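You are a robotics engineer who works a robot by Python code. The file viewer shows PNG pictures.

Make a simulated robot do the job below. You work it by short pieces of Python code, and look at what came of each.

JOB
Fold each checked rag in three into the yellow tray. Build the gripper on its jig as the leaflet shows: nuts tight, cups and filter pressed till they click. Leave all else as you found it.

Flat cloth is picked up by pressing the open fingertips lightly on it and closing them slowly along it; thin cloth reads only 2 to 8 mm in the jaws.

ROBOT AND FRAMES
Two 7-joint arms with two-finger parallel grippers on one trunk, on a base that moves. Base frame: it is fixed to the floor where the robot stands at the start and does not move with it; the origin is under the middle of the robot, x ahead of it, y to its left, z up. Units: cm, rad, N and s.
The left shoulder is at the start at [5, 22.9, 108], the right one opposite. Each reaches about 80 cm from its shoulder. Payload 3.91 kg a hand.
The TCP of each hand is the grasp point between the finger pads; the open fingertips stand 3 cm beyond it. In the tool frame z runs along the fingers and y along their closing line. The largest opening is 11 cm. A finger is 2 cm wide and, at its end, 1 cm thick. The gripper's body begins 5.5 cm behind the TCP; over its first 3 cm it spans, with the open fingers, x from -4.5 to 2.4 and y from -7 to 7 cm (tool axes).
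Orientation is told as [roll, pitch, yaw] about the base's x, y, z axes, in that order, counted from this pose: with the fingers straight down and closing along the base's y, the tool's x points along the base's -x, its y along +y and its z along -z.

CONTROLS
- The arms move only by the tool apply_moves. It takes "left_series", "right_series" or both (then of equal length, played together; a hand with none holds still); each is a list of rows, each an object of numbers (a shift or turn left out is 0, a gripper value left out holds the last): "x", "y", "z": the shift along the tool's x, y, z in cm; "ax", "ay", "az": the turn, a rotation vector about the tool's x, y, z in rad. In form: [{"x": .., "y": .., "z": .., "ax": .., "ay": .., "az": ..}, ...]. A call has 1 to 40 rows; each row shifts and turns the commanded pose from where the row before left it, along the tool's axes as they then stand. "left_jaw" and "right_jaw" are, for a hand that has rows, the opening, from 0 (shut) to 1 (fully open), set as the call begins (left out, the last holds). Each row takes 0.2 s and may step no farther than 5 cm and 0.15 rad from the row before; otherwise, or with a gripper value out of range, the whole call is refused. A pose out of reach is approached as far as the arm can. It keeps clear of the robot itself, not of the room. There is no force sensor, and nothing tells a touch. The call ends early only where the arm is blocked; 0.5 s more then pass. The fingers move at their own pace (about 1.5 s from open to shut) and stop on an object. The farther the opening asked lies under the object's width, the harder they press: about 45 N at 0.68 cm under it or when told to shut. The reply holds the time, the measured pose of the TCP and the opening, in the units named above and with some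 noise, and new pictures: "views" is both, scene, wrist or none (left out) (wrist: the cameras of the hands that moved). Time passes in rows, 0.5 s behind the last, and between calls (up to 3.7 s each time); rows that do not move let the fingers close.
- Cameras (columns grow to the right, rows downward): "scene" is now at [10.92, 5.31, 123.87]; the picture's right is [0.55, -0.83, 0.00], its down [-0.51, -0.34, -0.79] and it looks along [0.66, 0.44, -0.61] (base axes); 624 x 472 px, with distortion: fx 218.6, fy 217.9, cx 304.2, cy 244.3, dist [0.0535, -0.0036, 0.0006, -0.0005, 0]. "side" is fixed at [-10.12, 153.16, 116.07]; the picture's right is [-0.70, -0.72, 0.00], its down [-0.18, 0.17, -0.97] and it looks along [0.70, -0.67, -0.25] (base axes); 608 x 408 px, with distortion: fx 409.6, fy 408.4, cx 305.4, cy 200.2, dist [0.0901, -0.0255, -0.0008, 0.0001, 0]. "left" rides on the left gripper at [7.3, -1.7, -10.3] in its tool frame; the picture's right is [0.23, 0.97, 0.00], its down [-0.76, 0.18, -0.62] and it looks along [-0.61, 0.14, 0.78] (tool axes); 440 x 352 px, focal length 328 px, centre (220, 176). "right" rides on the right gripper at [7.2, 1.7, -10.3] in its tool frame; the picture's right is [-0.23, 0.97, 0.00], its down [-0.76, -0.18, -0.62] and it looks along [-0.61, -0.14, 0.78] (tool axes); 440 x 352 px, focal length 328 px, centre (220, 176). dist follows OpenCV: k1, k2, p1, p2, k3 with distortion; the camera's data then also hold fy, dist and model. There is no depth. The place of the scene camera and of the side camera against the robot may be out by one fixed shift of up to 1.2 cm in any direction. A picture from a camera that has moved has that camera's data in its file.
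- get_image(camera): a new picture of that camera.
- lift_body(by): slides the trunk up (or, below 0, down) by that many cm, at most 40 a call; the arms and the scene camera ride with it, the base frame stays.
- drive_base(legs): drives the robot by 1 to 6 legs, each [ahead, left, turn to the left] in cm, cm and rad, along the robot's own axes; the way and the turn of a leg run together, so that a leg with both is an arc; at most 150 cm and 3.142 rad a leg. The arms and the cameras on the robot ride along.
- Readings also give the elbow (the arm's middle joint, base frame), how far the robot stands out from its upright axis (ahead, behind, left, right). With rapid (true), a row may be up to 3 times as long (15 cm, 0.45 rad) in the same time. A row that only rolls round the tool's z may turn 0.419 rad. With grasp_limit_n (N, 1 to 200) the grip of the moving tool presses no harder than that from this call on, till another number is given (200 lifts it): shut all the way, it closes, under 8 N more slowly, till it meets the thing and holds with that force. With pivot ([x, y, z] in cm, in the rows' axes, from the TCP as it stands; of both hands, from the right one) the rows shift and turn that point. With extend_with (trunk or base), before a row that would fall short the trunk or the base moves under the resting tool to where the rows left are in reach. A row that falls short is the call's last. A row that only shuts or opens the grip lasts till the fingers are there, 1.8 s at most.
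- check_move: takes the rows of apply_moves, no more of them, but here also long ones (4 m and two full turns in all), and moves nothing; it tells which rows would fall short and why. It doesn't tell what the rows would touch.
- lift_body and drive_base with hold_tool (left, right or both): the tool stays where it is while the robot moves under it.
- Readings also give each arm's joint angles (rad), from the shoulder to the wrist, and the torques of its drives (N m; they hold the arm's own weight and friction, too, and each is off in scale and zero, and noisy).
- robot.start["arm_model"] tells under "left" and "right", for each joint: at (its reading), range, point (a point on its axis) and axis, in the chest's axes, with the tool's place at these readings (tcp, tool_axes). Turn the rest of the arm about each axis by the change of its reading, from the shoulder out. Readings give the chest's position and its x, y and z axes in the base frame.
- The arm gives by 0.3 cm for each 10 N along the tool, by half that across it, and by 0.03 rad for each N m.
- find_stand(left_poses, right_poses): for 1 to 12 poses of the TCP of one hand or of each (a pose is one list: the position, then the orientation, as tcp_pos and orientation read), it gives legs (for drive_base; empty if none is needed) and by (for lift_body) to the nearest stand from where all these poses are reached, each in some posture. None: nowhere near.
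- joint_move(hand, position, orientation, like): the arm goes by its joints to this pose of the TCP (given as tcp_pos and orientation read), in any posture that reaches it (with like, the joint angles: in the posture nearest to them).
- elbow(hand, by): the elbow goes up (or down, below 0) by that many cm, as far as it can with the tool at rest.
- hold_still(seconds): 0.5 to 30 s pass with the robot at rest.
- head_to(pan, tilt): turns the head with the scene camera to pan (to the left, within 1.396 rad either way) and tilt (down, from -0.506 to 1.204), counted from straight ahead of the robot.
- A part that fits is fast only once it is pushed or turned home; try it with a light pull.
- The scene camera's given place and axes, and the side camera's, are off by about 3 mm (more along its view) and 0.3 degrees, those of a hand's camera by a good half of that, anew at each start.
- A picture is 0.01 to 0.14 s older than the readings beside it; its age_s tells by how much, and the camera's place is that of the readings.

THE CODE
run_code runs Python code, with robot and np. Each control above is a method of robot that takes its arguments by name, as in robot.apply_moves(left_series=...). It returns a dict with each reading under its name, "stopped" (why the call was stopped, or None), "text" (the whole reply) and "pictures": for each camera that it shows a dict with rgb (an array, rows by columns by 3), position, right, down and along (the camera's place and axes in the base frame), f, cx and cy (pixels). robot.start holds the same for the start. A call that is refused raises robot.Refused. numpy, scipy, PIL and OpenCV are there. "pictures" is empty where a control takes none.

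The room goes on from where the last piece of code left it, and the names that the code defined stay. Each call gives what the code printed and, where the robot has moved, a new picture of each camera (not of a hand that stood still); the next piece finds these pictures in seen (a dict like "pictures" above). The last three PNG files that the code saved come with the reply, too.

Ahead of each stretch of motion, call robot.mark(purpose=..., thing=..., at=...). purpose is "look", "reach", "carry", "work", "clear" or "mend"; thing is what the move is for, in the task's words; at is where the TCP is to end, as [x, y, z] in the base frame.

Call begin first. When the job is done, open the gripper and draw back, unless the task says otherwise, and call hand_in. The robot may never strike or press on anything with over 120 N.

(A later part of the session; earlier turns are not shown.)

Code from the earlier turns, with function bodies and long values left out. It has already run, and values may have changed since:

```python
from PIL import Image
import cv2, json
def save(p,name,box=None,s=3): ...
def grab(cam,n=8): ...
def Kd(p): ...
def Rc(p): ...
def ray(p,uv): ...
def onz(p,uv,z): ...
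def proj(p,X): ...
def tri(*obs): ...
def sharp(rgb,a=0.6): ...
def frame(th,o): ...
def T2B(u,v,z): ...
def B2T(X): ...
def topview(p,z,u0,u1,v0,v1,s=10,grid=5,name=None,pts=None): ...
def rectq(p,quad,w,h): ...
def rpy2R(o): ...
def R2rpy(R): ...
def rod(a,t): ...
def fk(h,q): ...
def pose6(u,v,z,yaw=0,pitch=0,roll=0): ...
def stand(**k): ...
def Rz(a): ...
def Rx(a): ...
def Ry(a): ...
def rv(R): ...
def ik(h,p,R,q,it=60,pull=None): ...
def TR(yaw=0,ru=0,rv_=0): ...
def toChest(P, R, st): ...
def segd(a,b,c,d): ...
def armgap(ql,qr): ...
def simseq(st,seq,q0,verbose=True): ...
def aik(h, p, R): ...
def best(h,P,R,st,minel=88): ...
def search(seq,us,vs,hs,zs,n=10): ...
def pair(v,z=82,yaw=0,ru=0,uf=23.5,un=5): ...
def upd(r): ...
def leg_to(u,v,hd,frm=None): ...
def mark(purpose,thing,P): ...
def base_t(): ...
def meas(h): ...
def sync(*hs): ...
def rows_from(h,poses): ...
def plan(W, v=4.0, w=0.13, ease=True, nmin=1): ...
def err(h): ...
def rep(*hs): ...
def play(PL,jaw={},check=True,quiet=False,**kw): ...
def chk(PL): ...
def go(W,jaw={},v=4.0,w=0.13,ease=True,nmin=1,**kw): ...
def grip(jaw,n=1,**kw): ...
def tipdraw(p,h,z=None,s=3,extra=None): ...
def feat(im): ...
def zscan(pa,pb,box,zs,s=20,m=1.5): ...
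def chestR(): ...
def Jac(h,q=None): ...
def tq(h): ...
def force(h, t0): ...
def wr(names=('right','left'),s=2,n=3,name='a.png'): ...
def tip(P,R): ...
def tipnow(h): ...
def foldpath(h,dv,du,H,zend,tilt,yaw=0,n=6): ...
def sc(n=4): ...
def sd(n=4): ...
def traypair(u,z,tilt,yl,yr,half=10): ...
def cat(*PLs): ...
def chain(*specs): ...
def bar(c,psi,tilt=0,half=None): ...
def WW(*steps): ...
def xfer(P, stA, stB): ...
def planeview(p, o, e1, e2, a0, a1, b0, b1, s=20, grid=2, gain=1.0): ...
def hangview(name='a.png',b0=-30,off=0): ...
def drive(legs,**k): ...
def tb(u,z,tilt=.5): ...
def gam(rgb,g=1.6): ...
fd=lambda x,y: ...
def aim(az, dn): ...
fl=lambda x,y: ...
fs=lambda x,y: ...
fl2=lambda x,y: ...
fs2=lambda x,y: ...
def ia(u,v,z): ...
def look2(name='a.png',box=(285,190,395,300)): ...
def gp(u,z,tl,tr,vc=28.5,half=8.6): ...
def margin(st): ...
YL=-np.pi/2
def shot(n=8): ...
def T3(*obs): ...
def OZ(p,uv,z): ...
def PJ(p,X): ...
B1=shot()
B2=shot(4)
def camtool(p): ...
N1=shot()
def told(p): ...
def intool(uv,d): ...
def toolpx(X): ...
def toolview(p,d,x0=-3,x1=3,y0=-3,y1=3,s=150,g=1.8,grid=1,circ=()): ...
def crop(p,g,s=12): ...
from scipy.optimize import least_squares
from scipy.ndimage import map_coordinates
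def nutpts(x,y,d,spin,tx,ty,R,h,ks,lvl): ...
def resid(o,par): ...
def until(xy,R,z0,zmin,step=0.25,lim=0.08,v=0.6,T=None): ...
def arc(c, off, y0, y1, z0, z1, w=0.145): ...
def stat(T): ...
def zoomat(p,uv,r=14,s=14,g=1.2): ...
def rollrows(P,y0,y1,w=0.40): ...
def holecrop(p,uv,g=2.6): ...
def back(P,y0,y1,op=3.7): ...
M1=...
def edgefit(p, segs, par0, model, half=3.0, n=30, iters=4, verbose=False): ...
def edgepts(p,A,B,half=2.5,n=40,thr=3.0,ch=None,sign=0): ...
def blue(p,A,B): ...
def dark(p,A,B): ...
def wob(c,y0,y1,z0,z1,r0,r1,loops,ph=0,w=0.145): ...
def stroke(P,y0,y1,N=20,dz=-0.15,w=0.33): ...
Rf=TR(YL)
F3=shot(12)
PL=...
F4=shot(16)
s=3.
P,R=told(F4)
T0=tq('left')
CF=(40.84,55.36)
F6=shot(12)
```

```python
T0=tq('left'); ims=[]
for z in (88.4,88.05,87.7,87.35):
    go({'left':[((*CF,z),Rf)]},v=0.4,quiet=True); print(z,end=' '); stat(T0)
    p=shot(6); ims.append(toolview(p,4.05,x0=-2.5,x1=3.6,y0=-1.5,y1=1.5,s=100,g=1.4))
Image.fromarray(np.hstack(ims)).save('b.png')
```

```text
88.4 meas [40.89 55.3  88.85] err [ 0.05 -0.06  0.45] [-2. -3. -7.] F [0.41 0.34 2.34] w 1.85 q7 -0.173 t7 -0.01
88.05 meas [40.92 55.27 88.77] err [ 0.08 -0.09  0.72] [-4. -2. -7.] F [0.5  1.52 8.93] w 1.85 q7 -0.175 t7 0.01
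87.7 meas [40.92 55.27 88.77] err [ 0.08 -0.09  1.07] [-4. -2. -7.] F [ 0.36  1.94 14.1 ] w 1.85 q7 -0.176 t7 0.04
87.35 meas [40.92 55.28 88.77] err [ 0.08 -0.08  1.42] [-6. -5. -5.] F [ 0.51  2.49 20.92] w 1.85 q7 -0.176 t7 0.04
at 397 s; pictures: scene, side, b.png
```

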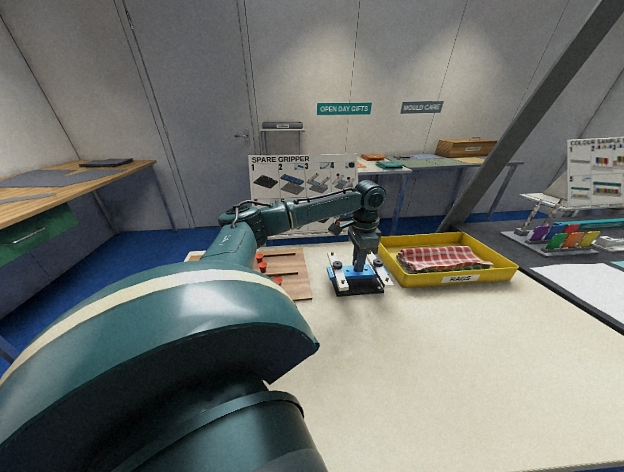

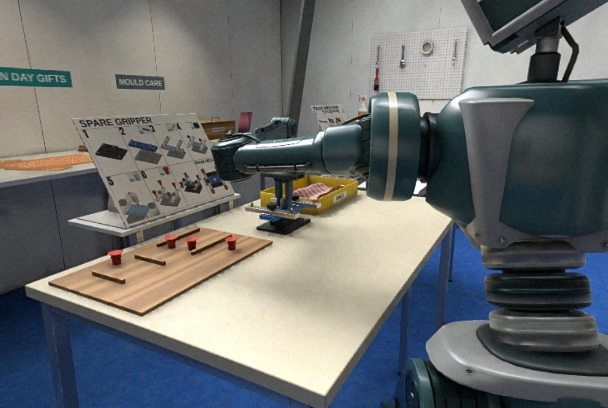

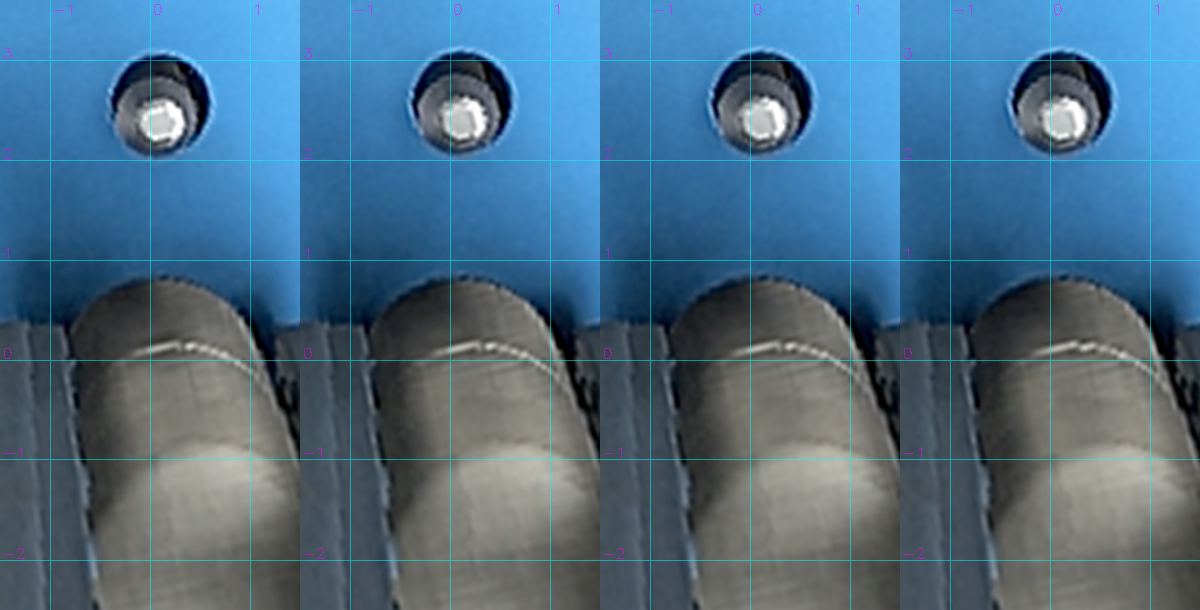

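```python
go({'left':[((*CF,89.2),Rf)]},v=0.6,quiet=True); stat(T0)
F7=shot(12); save(F7,'f7.png',s=2)
Image.fromarray(np.hstack([ims[-1],toolview(F7,4.05,x0=-2.5,x1=3.6,y0=-1.5,y1=1.5,s=100,g=1.4)])).save('b.png')
```

```text
meas [40.91 55.24 89.03] err [ 0.07 -0.12 -0.17] [-2. -2. -7.] F [  1.05  -1.97 -10.3 ] w 1.85 q7 -0.173 t7 -0.02
at 399 s; pictures: scene, side, f7.png, b.png
```

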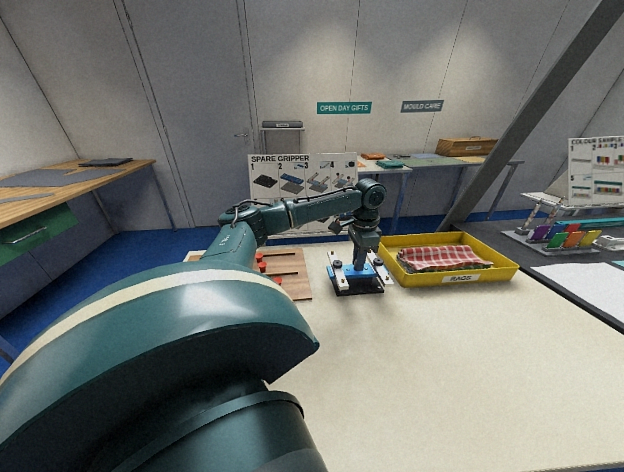

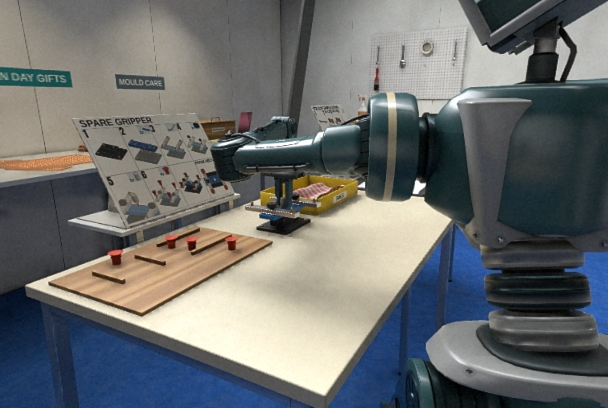

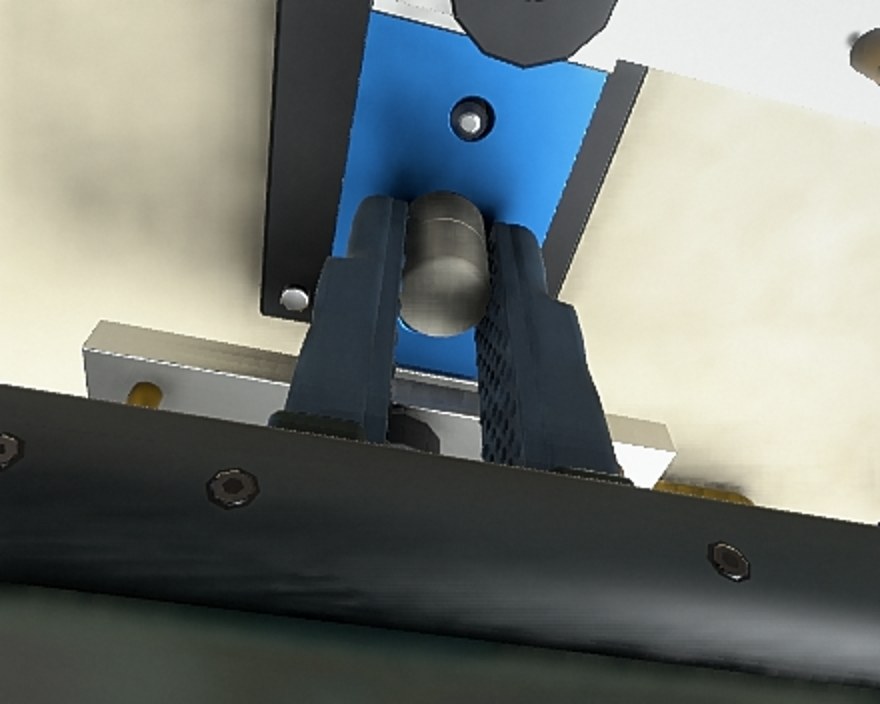

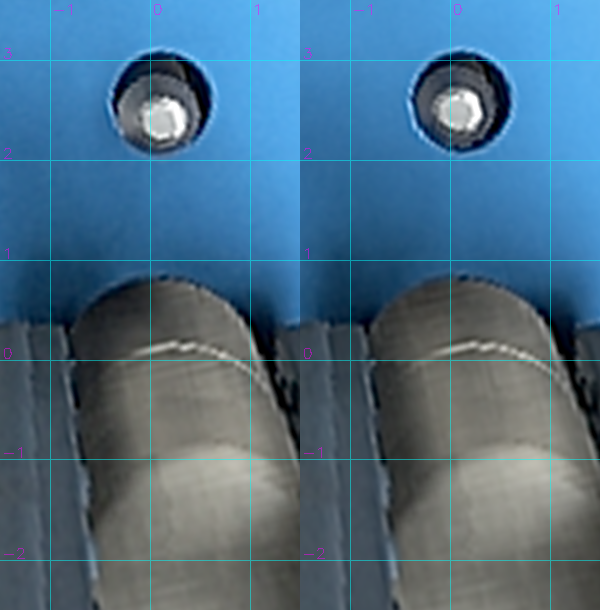

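```python
go({'left':[((*CF,88.45),Rf)]},v=0.5,quiet=True); stat(T0)
mark('clear','white filter',(40.9,55.3,92.6))
grip({'left':4.2},quiet=True)
F8=shot(8); save(F8,'f8.png',s=2)
mark('reach','first cup',(41.2,78.3,85.2))
Rc0=TR(0)
PL=chain(({'left':[((40.85,55.4,91.3),Rf),((40.9,58.5,92.8),TR(YL+0.25)),((41.1,74.5,91.5),TR(-0.15)),((41.1,78.3,88.3),Rc0)]},dict(v=3.6,w=0.14)))
chk(PL); play(PL)
C1=shot(12); save(C1,'c1.png',s=3)
```

```text
meas [40.91 55.28 88.78] err [ 0.07 -0.08  0.33] [-4. -3. -7.] F [ 0.   -0.26  1.26] w 1.85 q7 -0.173 t7 -0.01
15 rows: every row is in reach
t 403.8 rows 15
left P [41.37 78.32 88.59] err [0.27 0.02 0.29] [  2.  -7. -12.] w 4.22 q [ 1.08  1.98 -1.27  1.91  1.7  -1.36  1.1 ] tq [ 2.3   6.51  5.67 -1.12  0.04  0.03 -0.01]
at 404 s; pictures: scene, left, side, f8.png, c1.png
```

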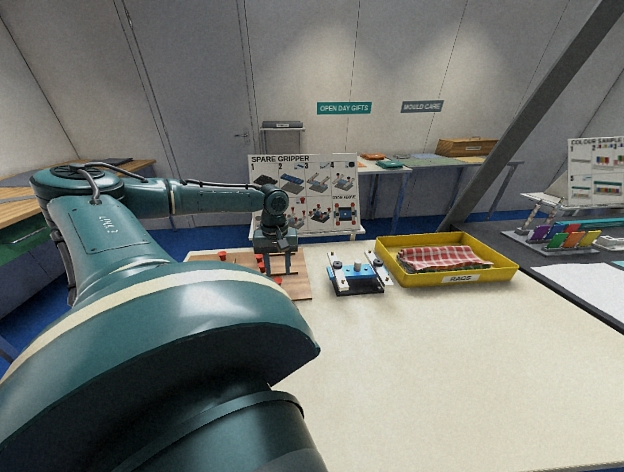

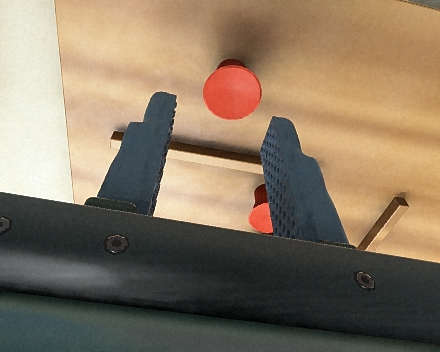

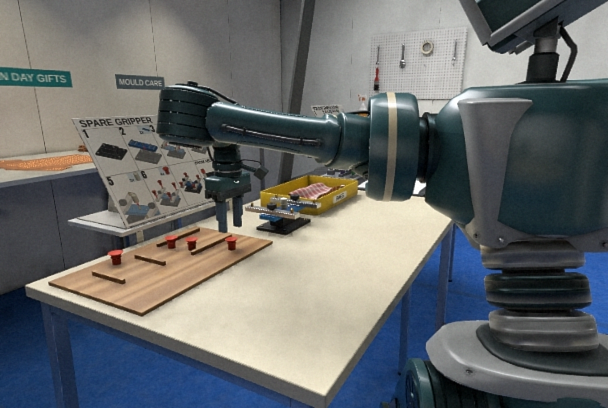

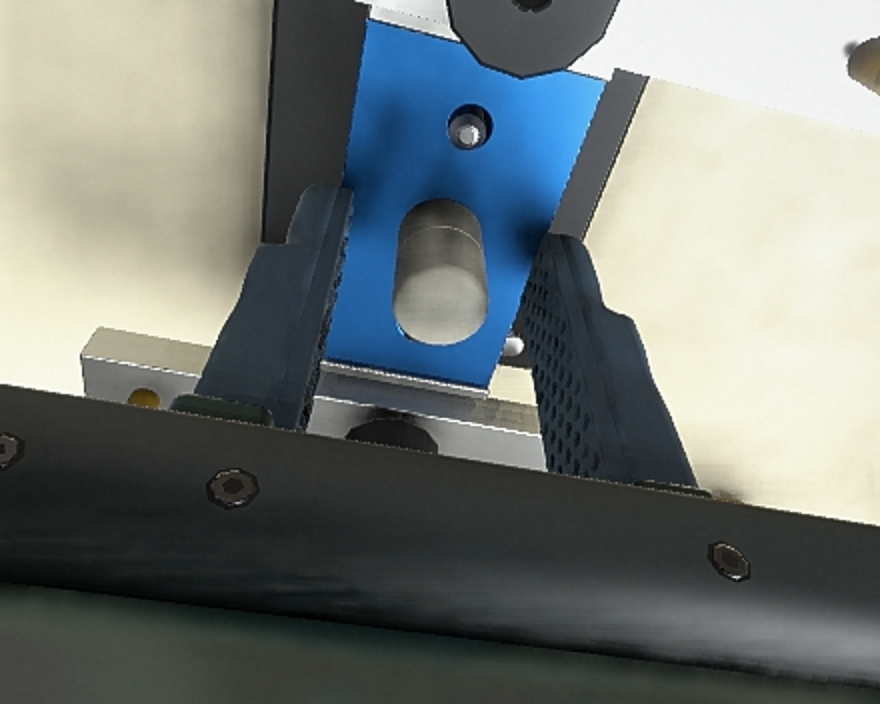

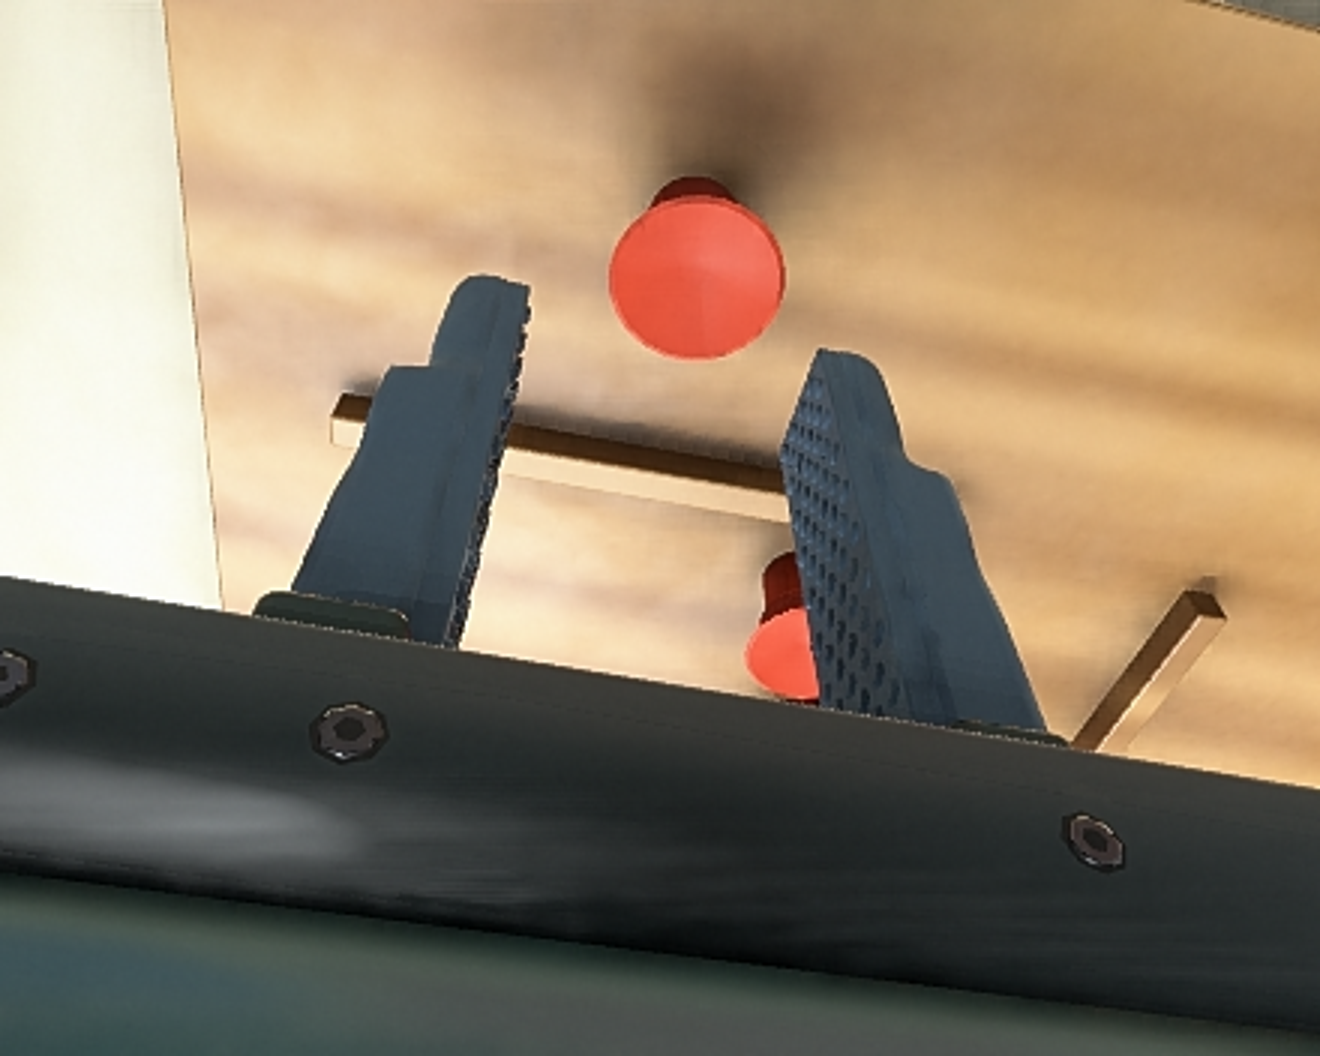

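```python
def ringfit(p,c,r,z,angs=None,span=0.25,P2=None,chan=(1,-1,0),sign=-1,fixr=False,thr=25):
    # circle on a level plane (or, with P2=toolpx, on z_tool=z); edge = steepest change of redness going outward
    P2=P2 or (lambda X:PJ(p,X)); img=cv2.GaussianBlur(np.asarray(p['rgb'],np.float32),(0,0),0.6)@np.array(chan,np.float32)
    angs=np.linspace(0,2*np.pi,72,endpoint=False) if angs is None else angs; c=np.array(c,float)
    for it in range(3):
        pts=[]
        for a in angs:
            o=np.arange(r-span,r+span,.005); X=np.c_[c[0]+o*np.cos(a),c[1]+o*np.sin(a),o*0+z]; uv=P2(X)-.5
            if uv.min()<1 or uv[:,0].max()>438 or uv[:,1].max()>350: continue
            g=sign*np.gradient(map_coordinates(img,[uv[:,1],uv[:,0]],order=3),o); i=np.argmax(g)
            if 0<i<len(o)-1 and g[i]>thr: pts.append(X[i,:2])
        pts=np.array(pts)
        f=least_squares(lambda q:np.linalg.norm(pts-q[:2],axis=1)-(r if fixr else q[2]),[*c,r],loss='cauchy',f_scale=.02); c=f.x[:2]; r=r if fixr else f.x[2]; span=max(span*.6,.1)
    return np.round([c[0],c[1],r],3).tolist(),len(pts),round(float(np.median(np.abs(f.fun))),3)
c0=OZ(C1,np.array((697,277))/3,83.3); print(c0)
for z in (83.1,83.3,83.5): print(z,ringfit(C1,OZ(C1,np.array((697,277))/3,z)[:2],1.5,z))
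print('foot front',[OZ(C1,np.array((696,177))/3,z).round(2).tolist() for z in (80.4,80.6,80.8)])
for nm,p,uv in (('C3 in N1',N1,(917,115)),('C3 in B1',B1,(1190,435)),('C4 in M1',M1,(303,118))):
    for z in (83.2,83.4): print(nm,z,ringfit(p,OZ(p,np.array(uv)/3,z)[:2],1.5,z))
print(told(C1)[0])
# side profile of a cup from B2
Image.fromarray(zoomat(B2,(415,183),r=38,s=12,g=1.8)).save('a.png')
```

```text
[40.79 78.74 83.3 ]
83.1 ([40.98, 78.789, 1.504], 72, 0.005)
83.3 ([40.89, 78.761, 1.485], 72, 0.005)
83.5 ([40.802, 78.733, 1.466], 72, 0.005)
foot front [[40.13, 78.64, 80.4], [40.07, 78.62, 80.6], [40.0, 78.6, 80.8]]
C3 in N1 83.2 ([54.055, 84.973, 1.499], 57, 0.006)
C3 in N1 83.4 ([54.117, 84.929, 1.478], 57, 0.006)
C3 in B1 83.2 ([54.213, 84.785, 1.483], 71, 0.006)
C3 in B1 83.4 ([54.114, 84.631, 1.464], 71, 0.006)
C4 in M1 83.2 ([57.283, 97.601, 1.515], 66, 0.005)
C4 in M1 83.4 ([57.197, 97.635, 1.494], 66, 0.005)
[41.31 78.22 88.58]
at 404 s; pictures: a.png
```

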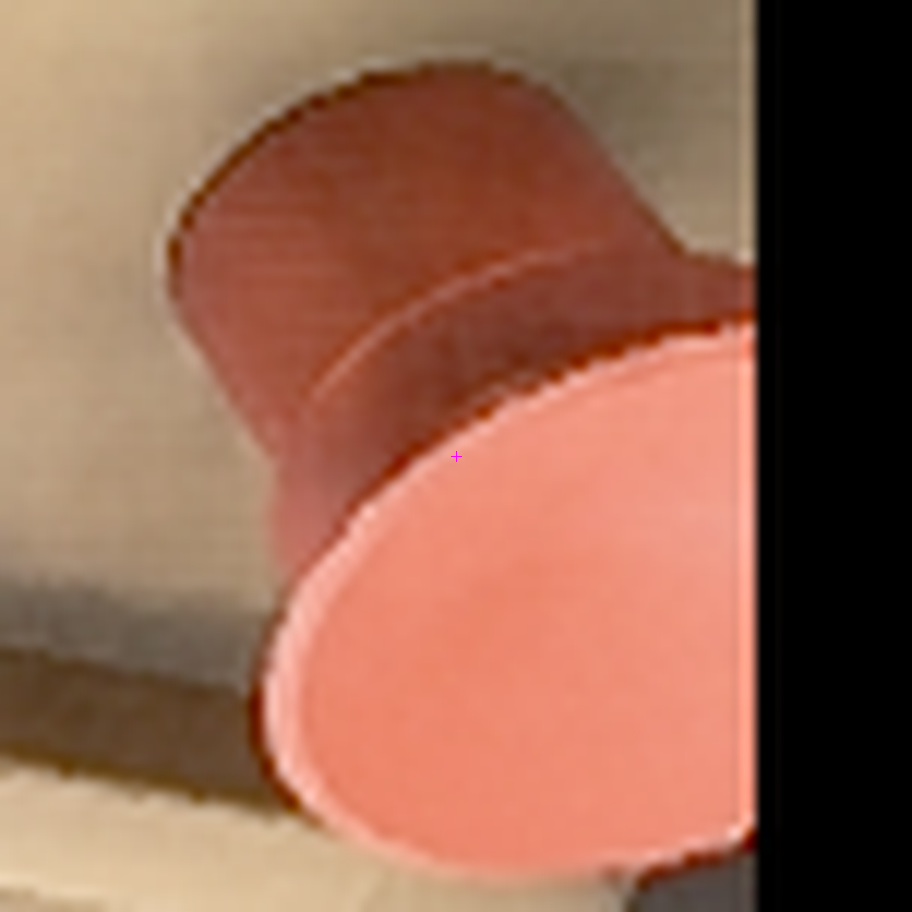

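```python
mark('reach','first cup',(40.9,78.78,85.15))
go({'left':[((40.66,78.75,86.8),Rc0),((40.65,78.76,84.88),Rc0)]},v=1.6)
C2=shot(8)
print('before',ringfit(C2,(-0.1,0.05),1.5,2.0,P2=toolpx))
grip({'left':2.0},grasp_limit_n=40)
C3=shot(12)
FB=np.r_[np.linspace(-0.8,0.8,25),np.pi+np.linspace(-0.8,0.8,25)]
print('after',ringfit(C3,(-0.1,0.05),1.5,2.0,P2=toolpx,angs=FB))
Image.fromarray(np.hstack([toolview(p,2.0,x0=-2,x1=3,y0=-2.2,y1=2.2,s=130,g=1.3) for p in (C2,C3)])).save('b.png')
```

```text
t 405.0 rows 5
left P [40.95 78.73 85.18] err [ 0.3  -0.03  0.3 ] [  2.  -7. -12.] w 4.22 q [ 1.05  1.98 -1.36  1.92  1.66 -1.24  1.11] tq [ 2.5   6.72  5.52 -0.96 -0.01  0.01 -0.01]
before ([-0.092, 0.14, 1.494], 70, 0.005)
t 406.0 rows 1
left P [40.95 78.73 85.18] err [ 0.3  -0.03  0.3 ] [  2.  -7. -12.] w 2.71 q [ 1.05  1.98 -1.36  1.92  1.66 -1.24  1.11] tq [ 2.77  6.86  5.6  -0.66  0.09  0.   -0.02]
after ([-0.087, 0.085, 1.498], 49, 0.01)
at 406 s; pictures: scene, left, side, b.png
```

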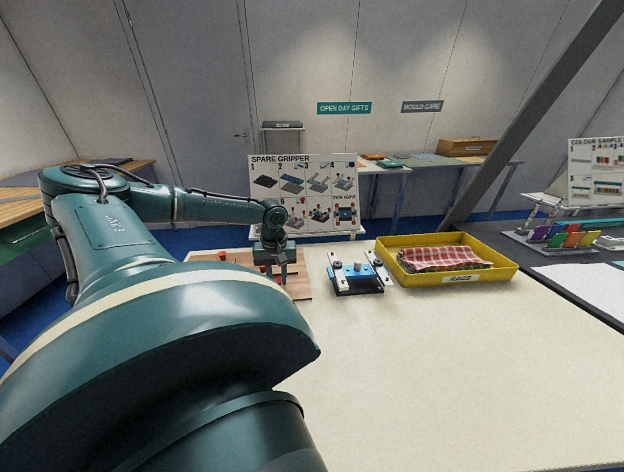

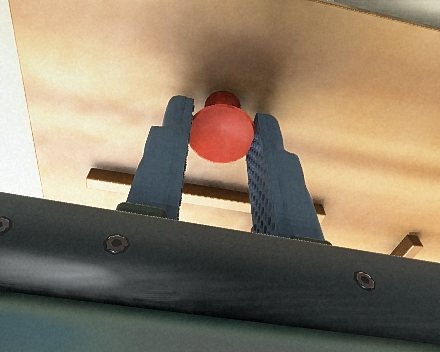

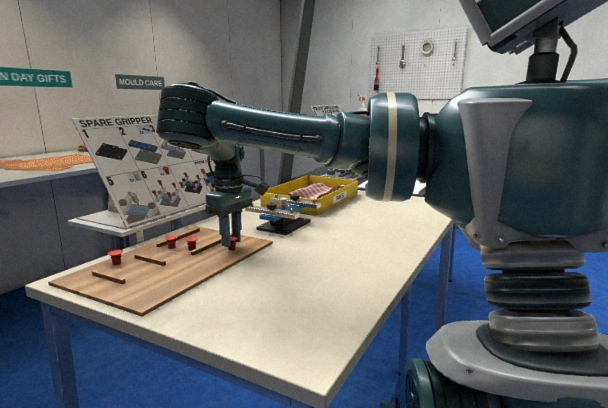

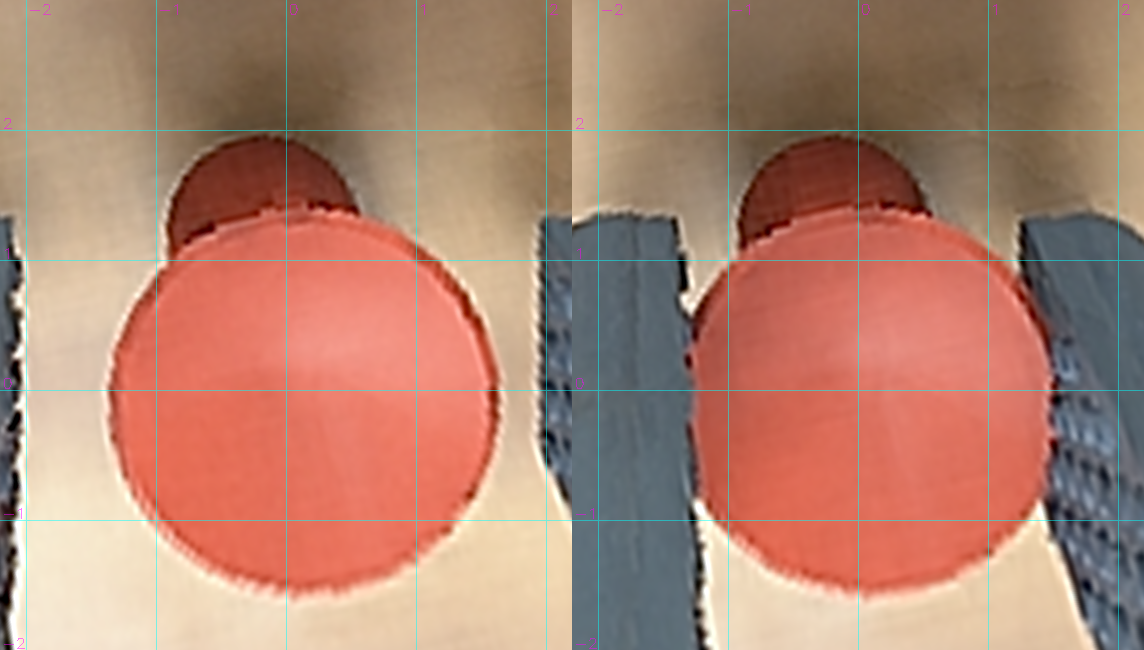

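```python
FT=np.linspace(-1.0,0.9,40)
print('foot',ringfit(C3,(-0.09,0.085),0.88,4.6,P2=toolpx,angs=FT,chan=(1,1,1),sign=1,span=.15))
mark('carry','first cup',(47.4,49.3,90.7))
PL=chain(({'left':[((40.7,78.7,89.0),Rc0),((41.6,74.5,93.6),Rc0),((46.5,54,94.8),Rc0),((47.35,49.3,94.1),Rc0)]},dict(v=3.8,w=0.14)))
chk(PL); play(PL)
C4=shot(16); save(C4,'c4.png',s=3)
print('rim',ringfit(C4,(-0.1,0.05),1.5,2.0,P2=toolpx,angs=FB))
print('foot',ringfit(C4,(-0.09,0.085),0.88,4.6,P2=toolpx,angs=FT,span=.15))
Image.fromarray(np.hstack([toolview(p,4.6,x0=-2,x1=3,y0=-2.2,y1=2.2,s=130,g=1.3) for p in (C3,C4)])).save('b.png')
```

```text
foot ([-0.075, 0.131, 0.913], 40, 0.005)
12 rows: every row is in reach
t 408.8 rows 12
left P [47.33 49.21 94.38] err [-0.02 -0.09  0.28] [ -0.  -2. -11.] w 2.05 q [ 1.4   0.9  -0.98  0.93  1.2  -1.86  1.09] tq [14.26  2.46  4.18  2.15  0.07  0.05  0.09]
rim ([-0.063, 0.111, 1.434], 6, 0.001)
Traceback (most recent call last):
  File "code154", line 9, in <module>
    print('foot',ringfit(C4,(-0.09,0.085),0.88,4.6,P2=toolpx,angs=FT,span=.15))
                 ~~~~~~~^^^^^^^^^^^^^^^^^^^^^^^^^^^^^^^^^^^^^^^^^^^^^^^^^^^^^^
  File "code152", line 14, in ringfit
    f=least_squares(lambda q:np.linalg.norm(pts-q[:2],axis=1)-(r if fixr else q[2]),[*c,r],loss='cauchy',f_scale=.02); c=f.x[:2]; r=r if fixr else f.x[2]; span=max(span*.6,.1)
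  File "code152", line 14, in <lambda>
    f=least_squares(lambda q:np.linalg.norm(pts-q[:2],axis=1)-(r if fixr else q[2]),[*c,r],loss='cauchy',f_scale=.02); c=f.x[:2]; r=r if fixr else f.x[2]; span=max(span*.6,.1)
                                            ~~~^~~~~~
ValueError: operands could not be broadcast together with shapes (0,) (2,)
at 409 s; pictures: scene, left, side, c4.png
```

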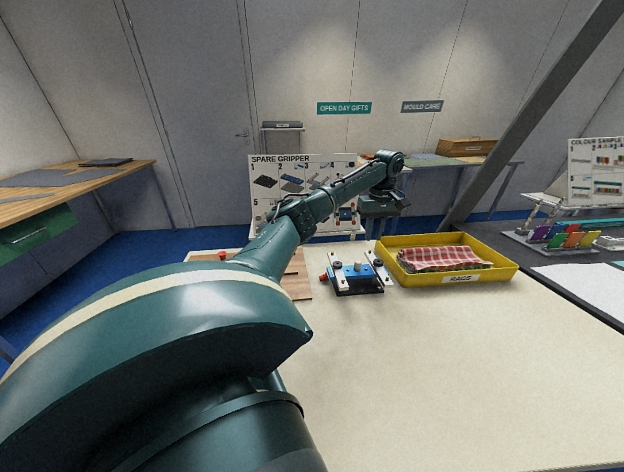

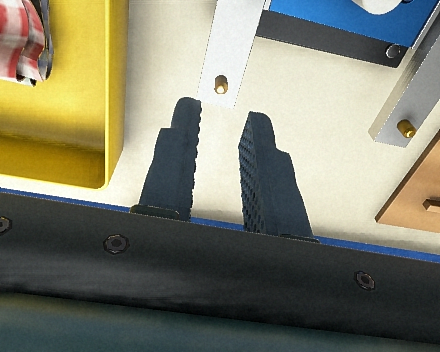

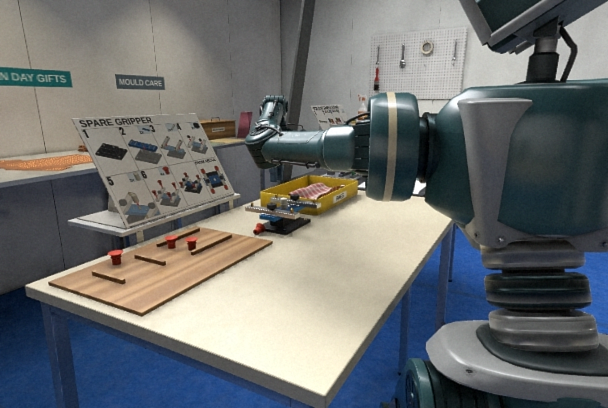

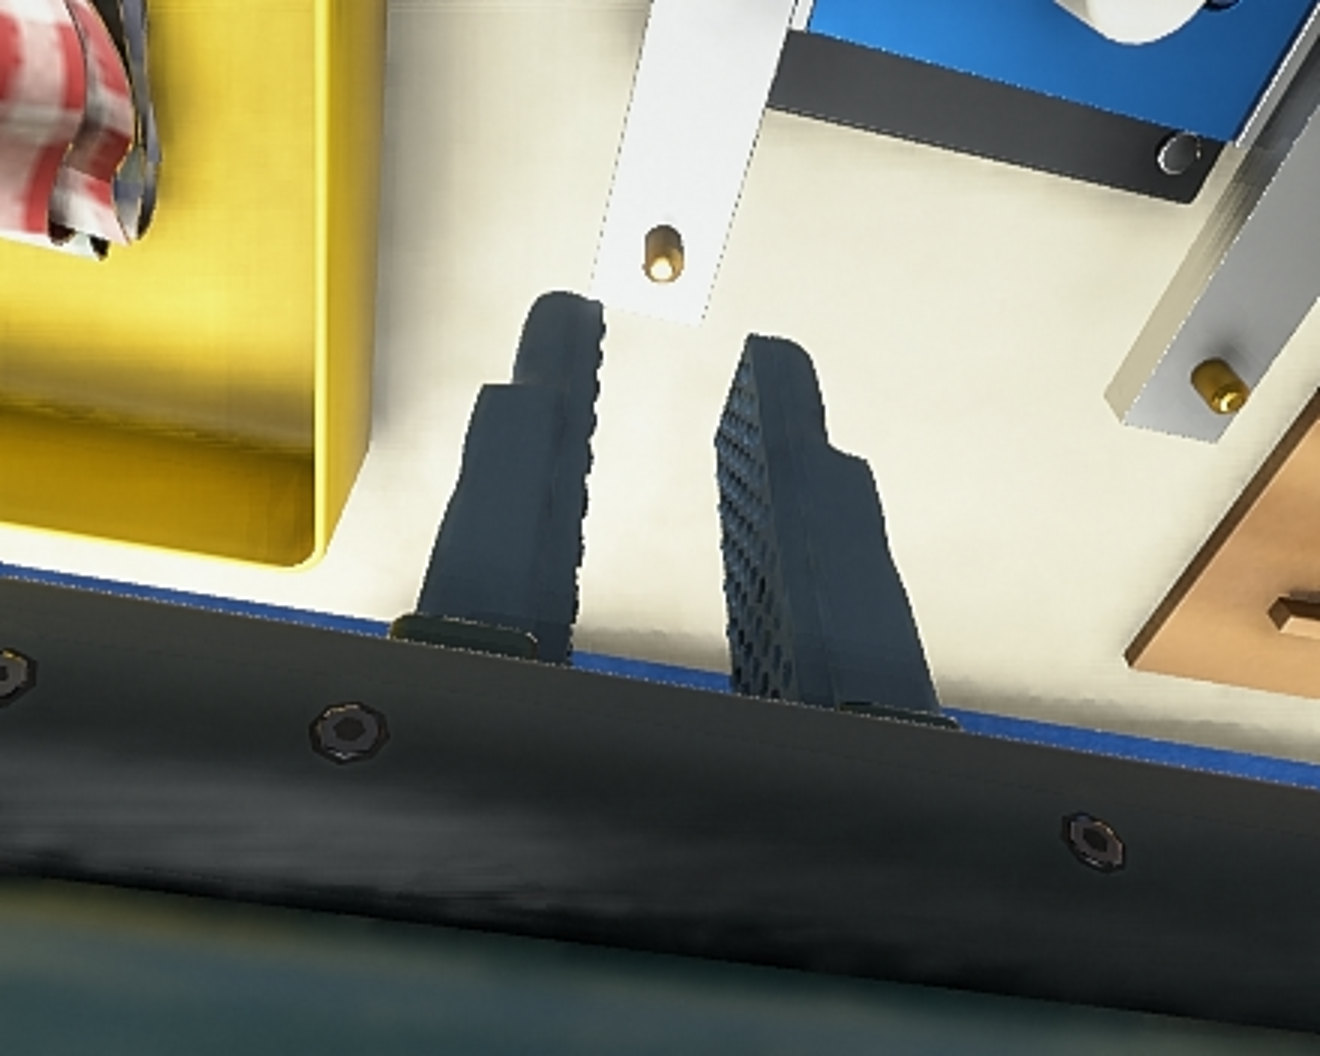

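```python
Sx=sc(24); Dx=sd(24)
save(gam(sharp(Sx['rgb']),1.3),'a.png',box=(295,245,375,305),s=14)
save(gam(sharp(Dx['rgb']),1.3),'b.png',box=(230,190,310,250),s=14)
def redc(p,box):
    im=p['rgb'][box[1]:box[3],box[0]:box[2]]; w=np.clip(im[...,0]-1.6*im[...,1],0,None); yy,xx=np.mgrid[box[1]:box[3],box[0]:box[2]]
    return np.array([(w*(xx+.5)).sum(),(w*(yy+.5)).sum()])/w.sum()
a=redc(Sx,(314,268,332,286)); b=redc(Dx,(250,220,268,238)); print(a,b,T3((Sx,a),(Dx,b)),OZ(Sx,a,81),OZ(Dx,b,81))
```

```text
[323.77 277.54] [259.45 228.66] (array([42.94, 63.48, 80.82]), [array([0.1, 0.3]), array([-0.3, -0.3])]) [42.89 63.53 81.  ] [42.41 64.09 81.  ]
at 409 s; pictures: a.png, b.png
```

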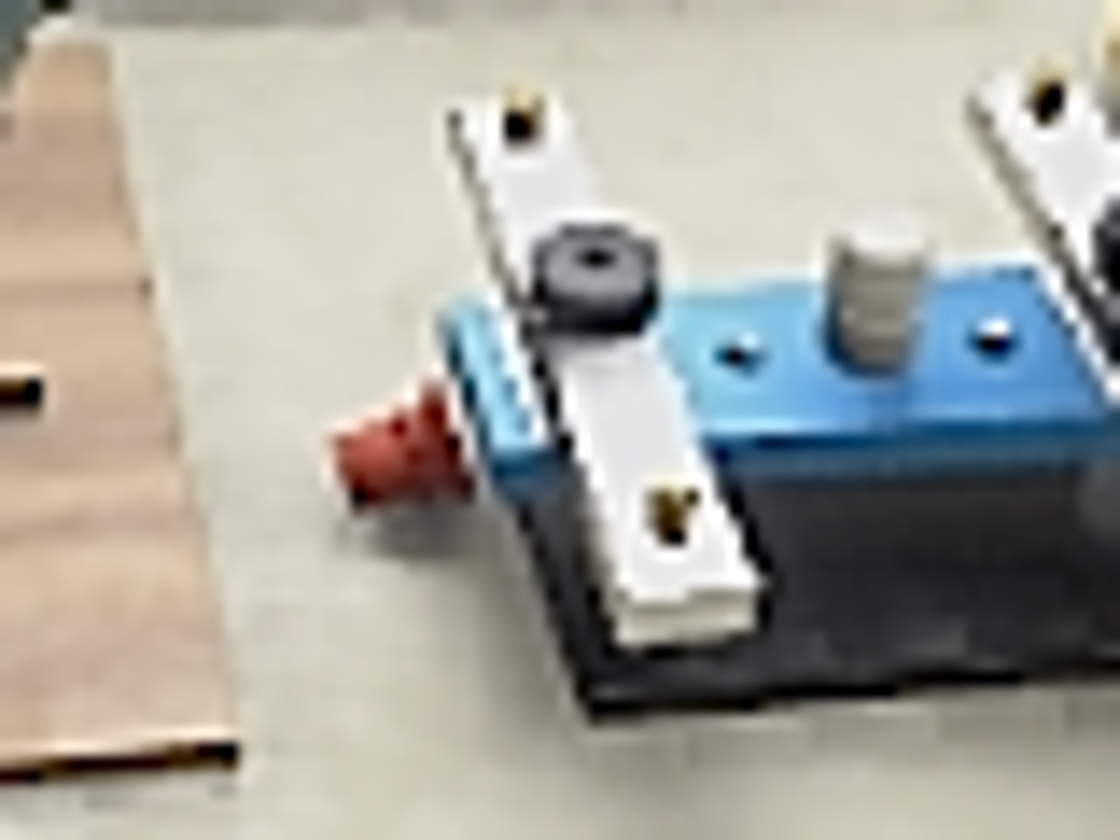

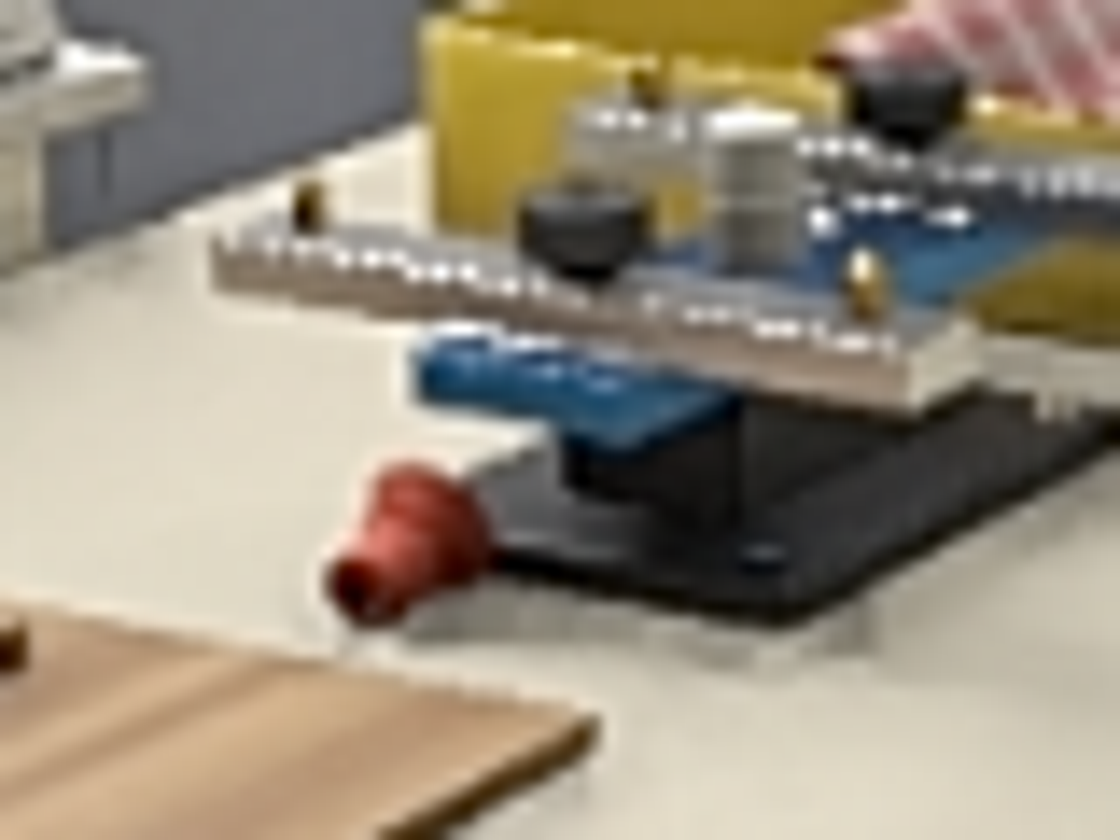

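```python
mark('mend','fallen cup',(46.5,69.5,90.5))
PL=chain(({'left':[((47.2,62,93.3),TR(0.1)),((46.3,69.5,90.3),TR(0.25))]},dict(v=4.0,w=0.14)))
chk(PL); play(PL,{'left':4.2})
G1=shot(16); save(gam(G1['rgb'],1.2),'g1.png',s=3)
```

```text
8 rows: every row is in reach
t 410.8 rows 8
left P [46.51 69.49 90.59] err [ 0.21 -0.01  0.29] [ -1.  -8. -11.] w 4.22 q [ 1.    1.64 -0.99  1.59  1.6  -1.58  1.37] tq [ 6.89  7.13  6.36 -0.67  0.09 -0.1  -0.04]
at 411 s; pictures: scene, left, side, g1.png
```

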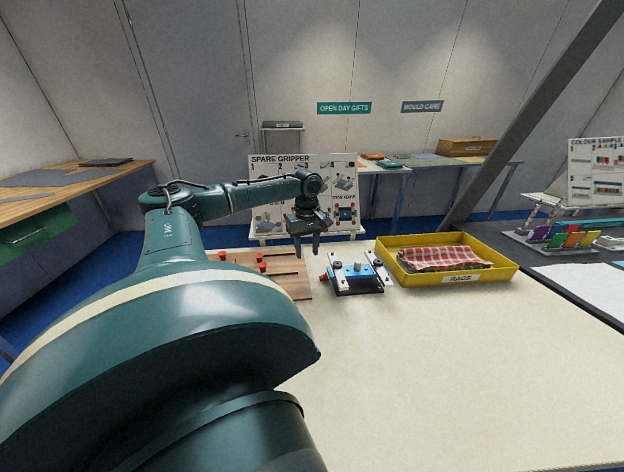

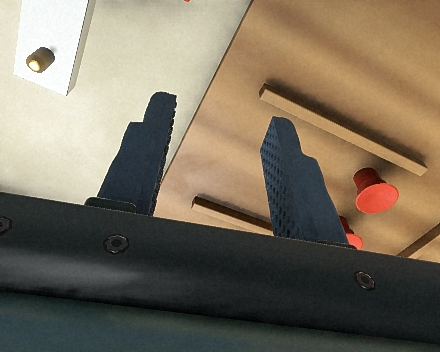

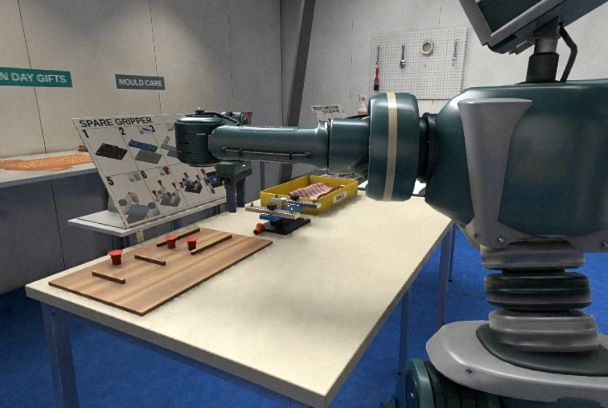

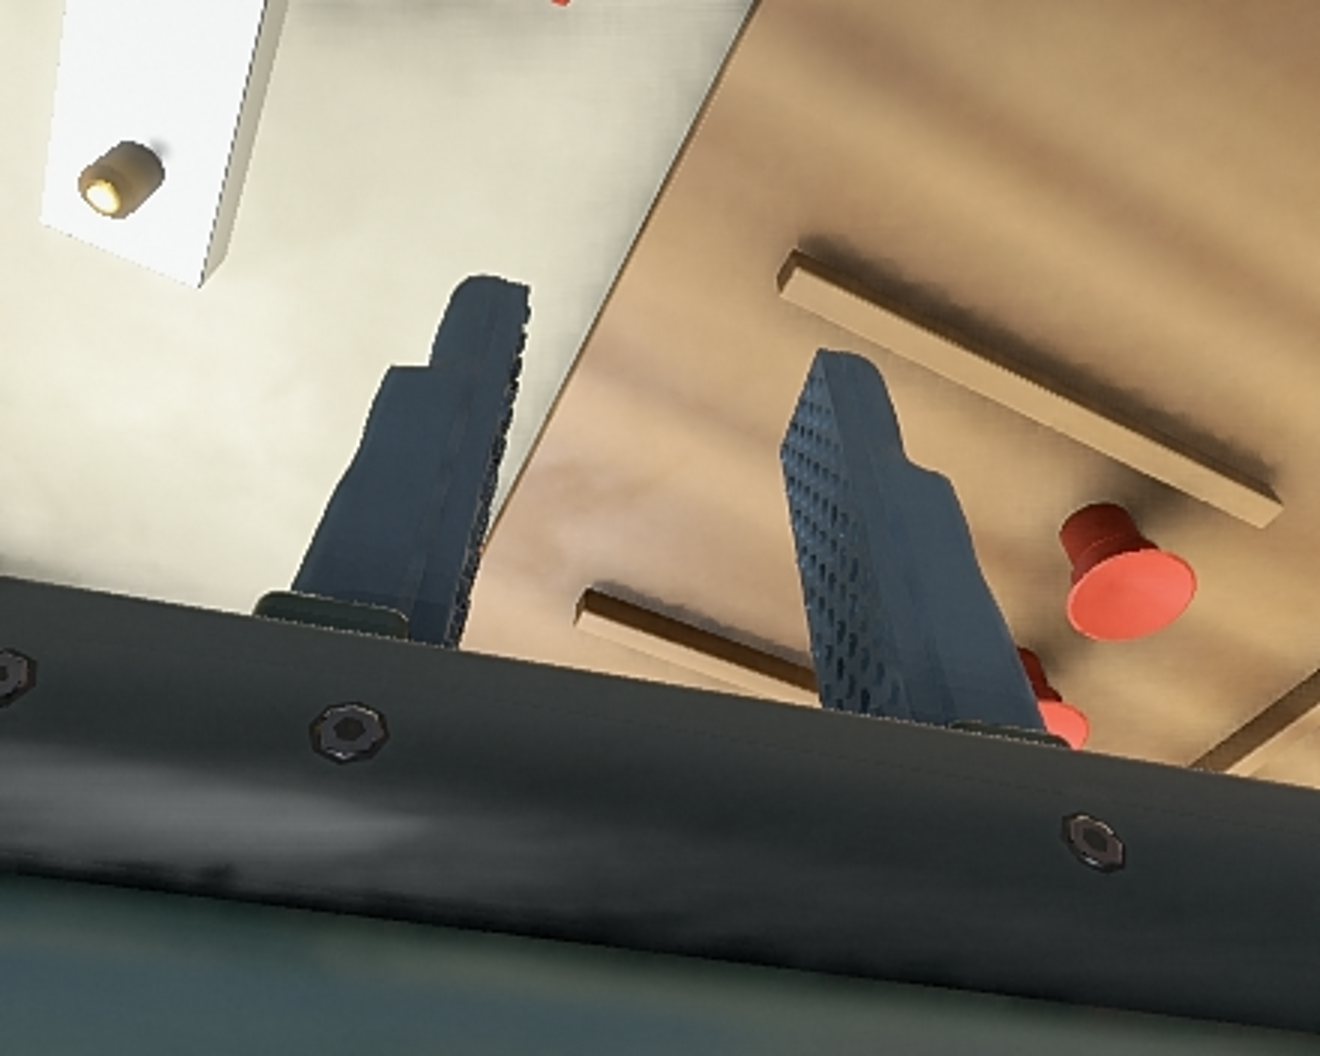

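```python
mark('mend','fallen cup',(42.3,68.3,89.5))
go({'left':[((42.1,68.3,89.2),TR(0.3))]},v=2.5)
G2=shot(16); save(gam(G2['rgb'],1.2),'g2.png',s=3)
Image.fromarray(topview(G2,80.9,38,48,59,70,s=90,grid=1)).save('a.png')
```

```text
t 412.1 rows 4
left P [42.34 68.3  89.43] err [ 0.24 -0.    0.23] [ -0.  -5. -12.] w 4.22 q [ 0.98  1.66 -1.01  1.76  1.61 -1.53  1.56] tq [ 6.42  7.7   6.12 -0.54  0.19 -0.09 -0.01]
at 412 s; pictures: scene, left, side, g2.png, a.png
```

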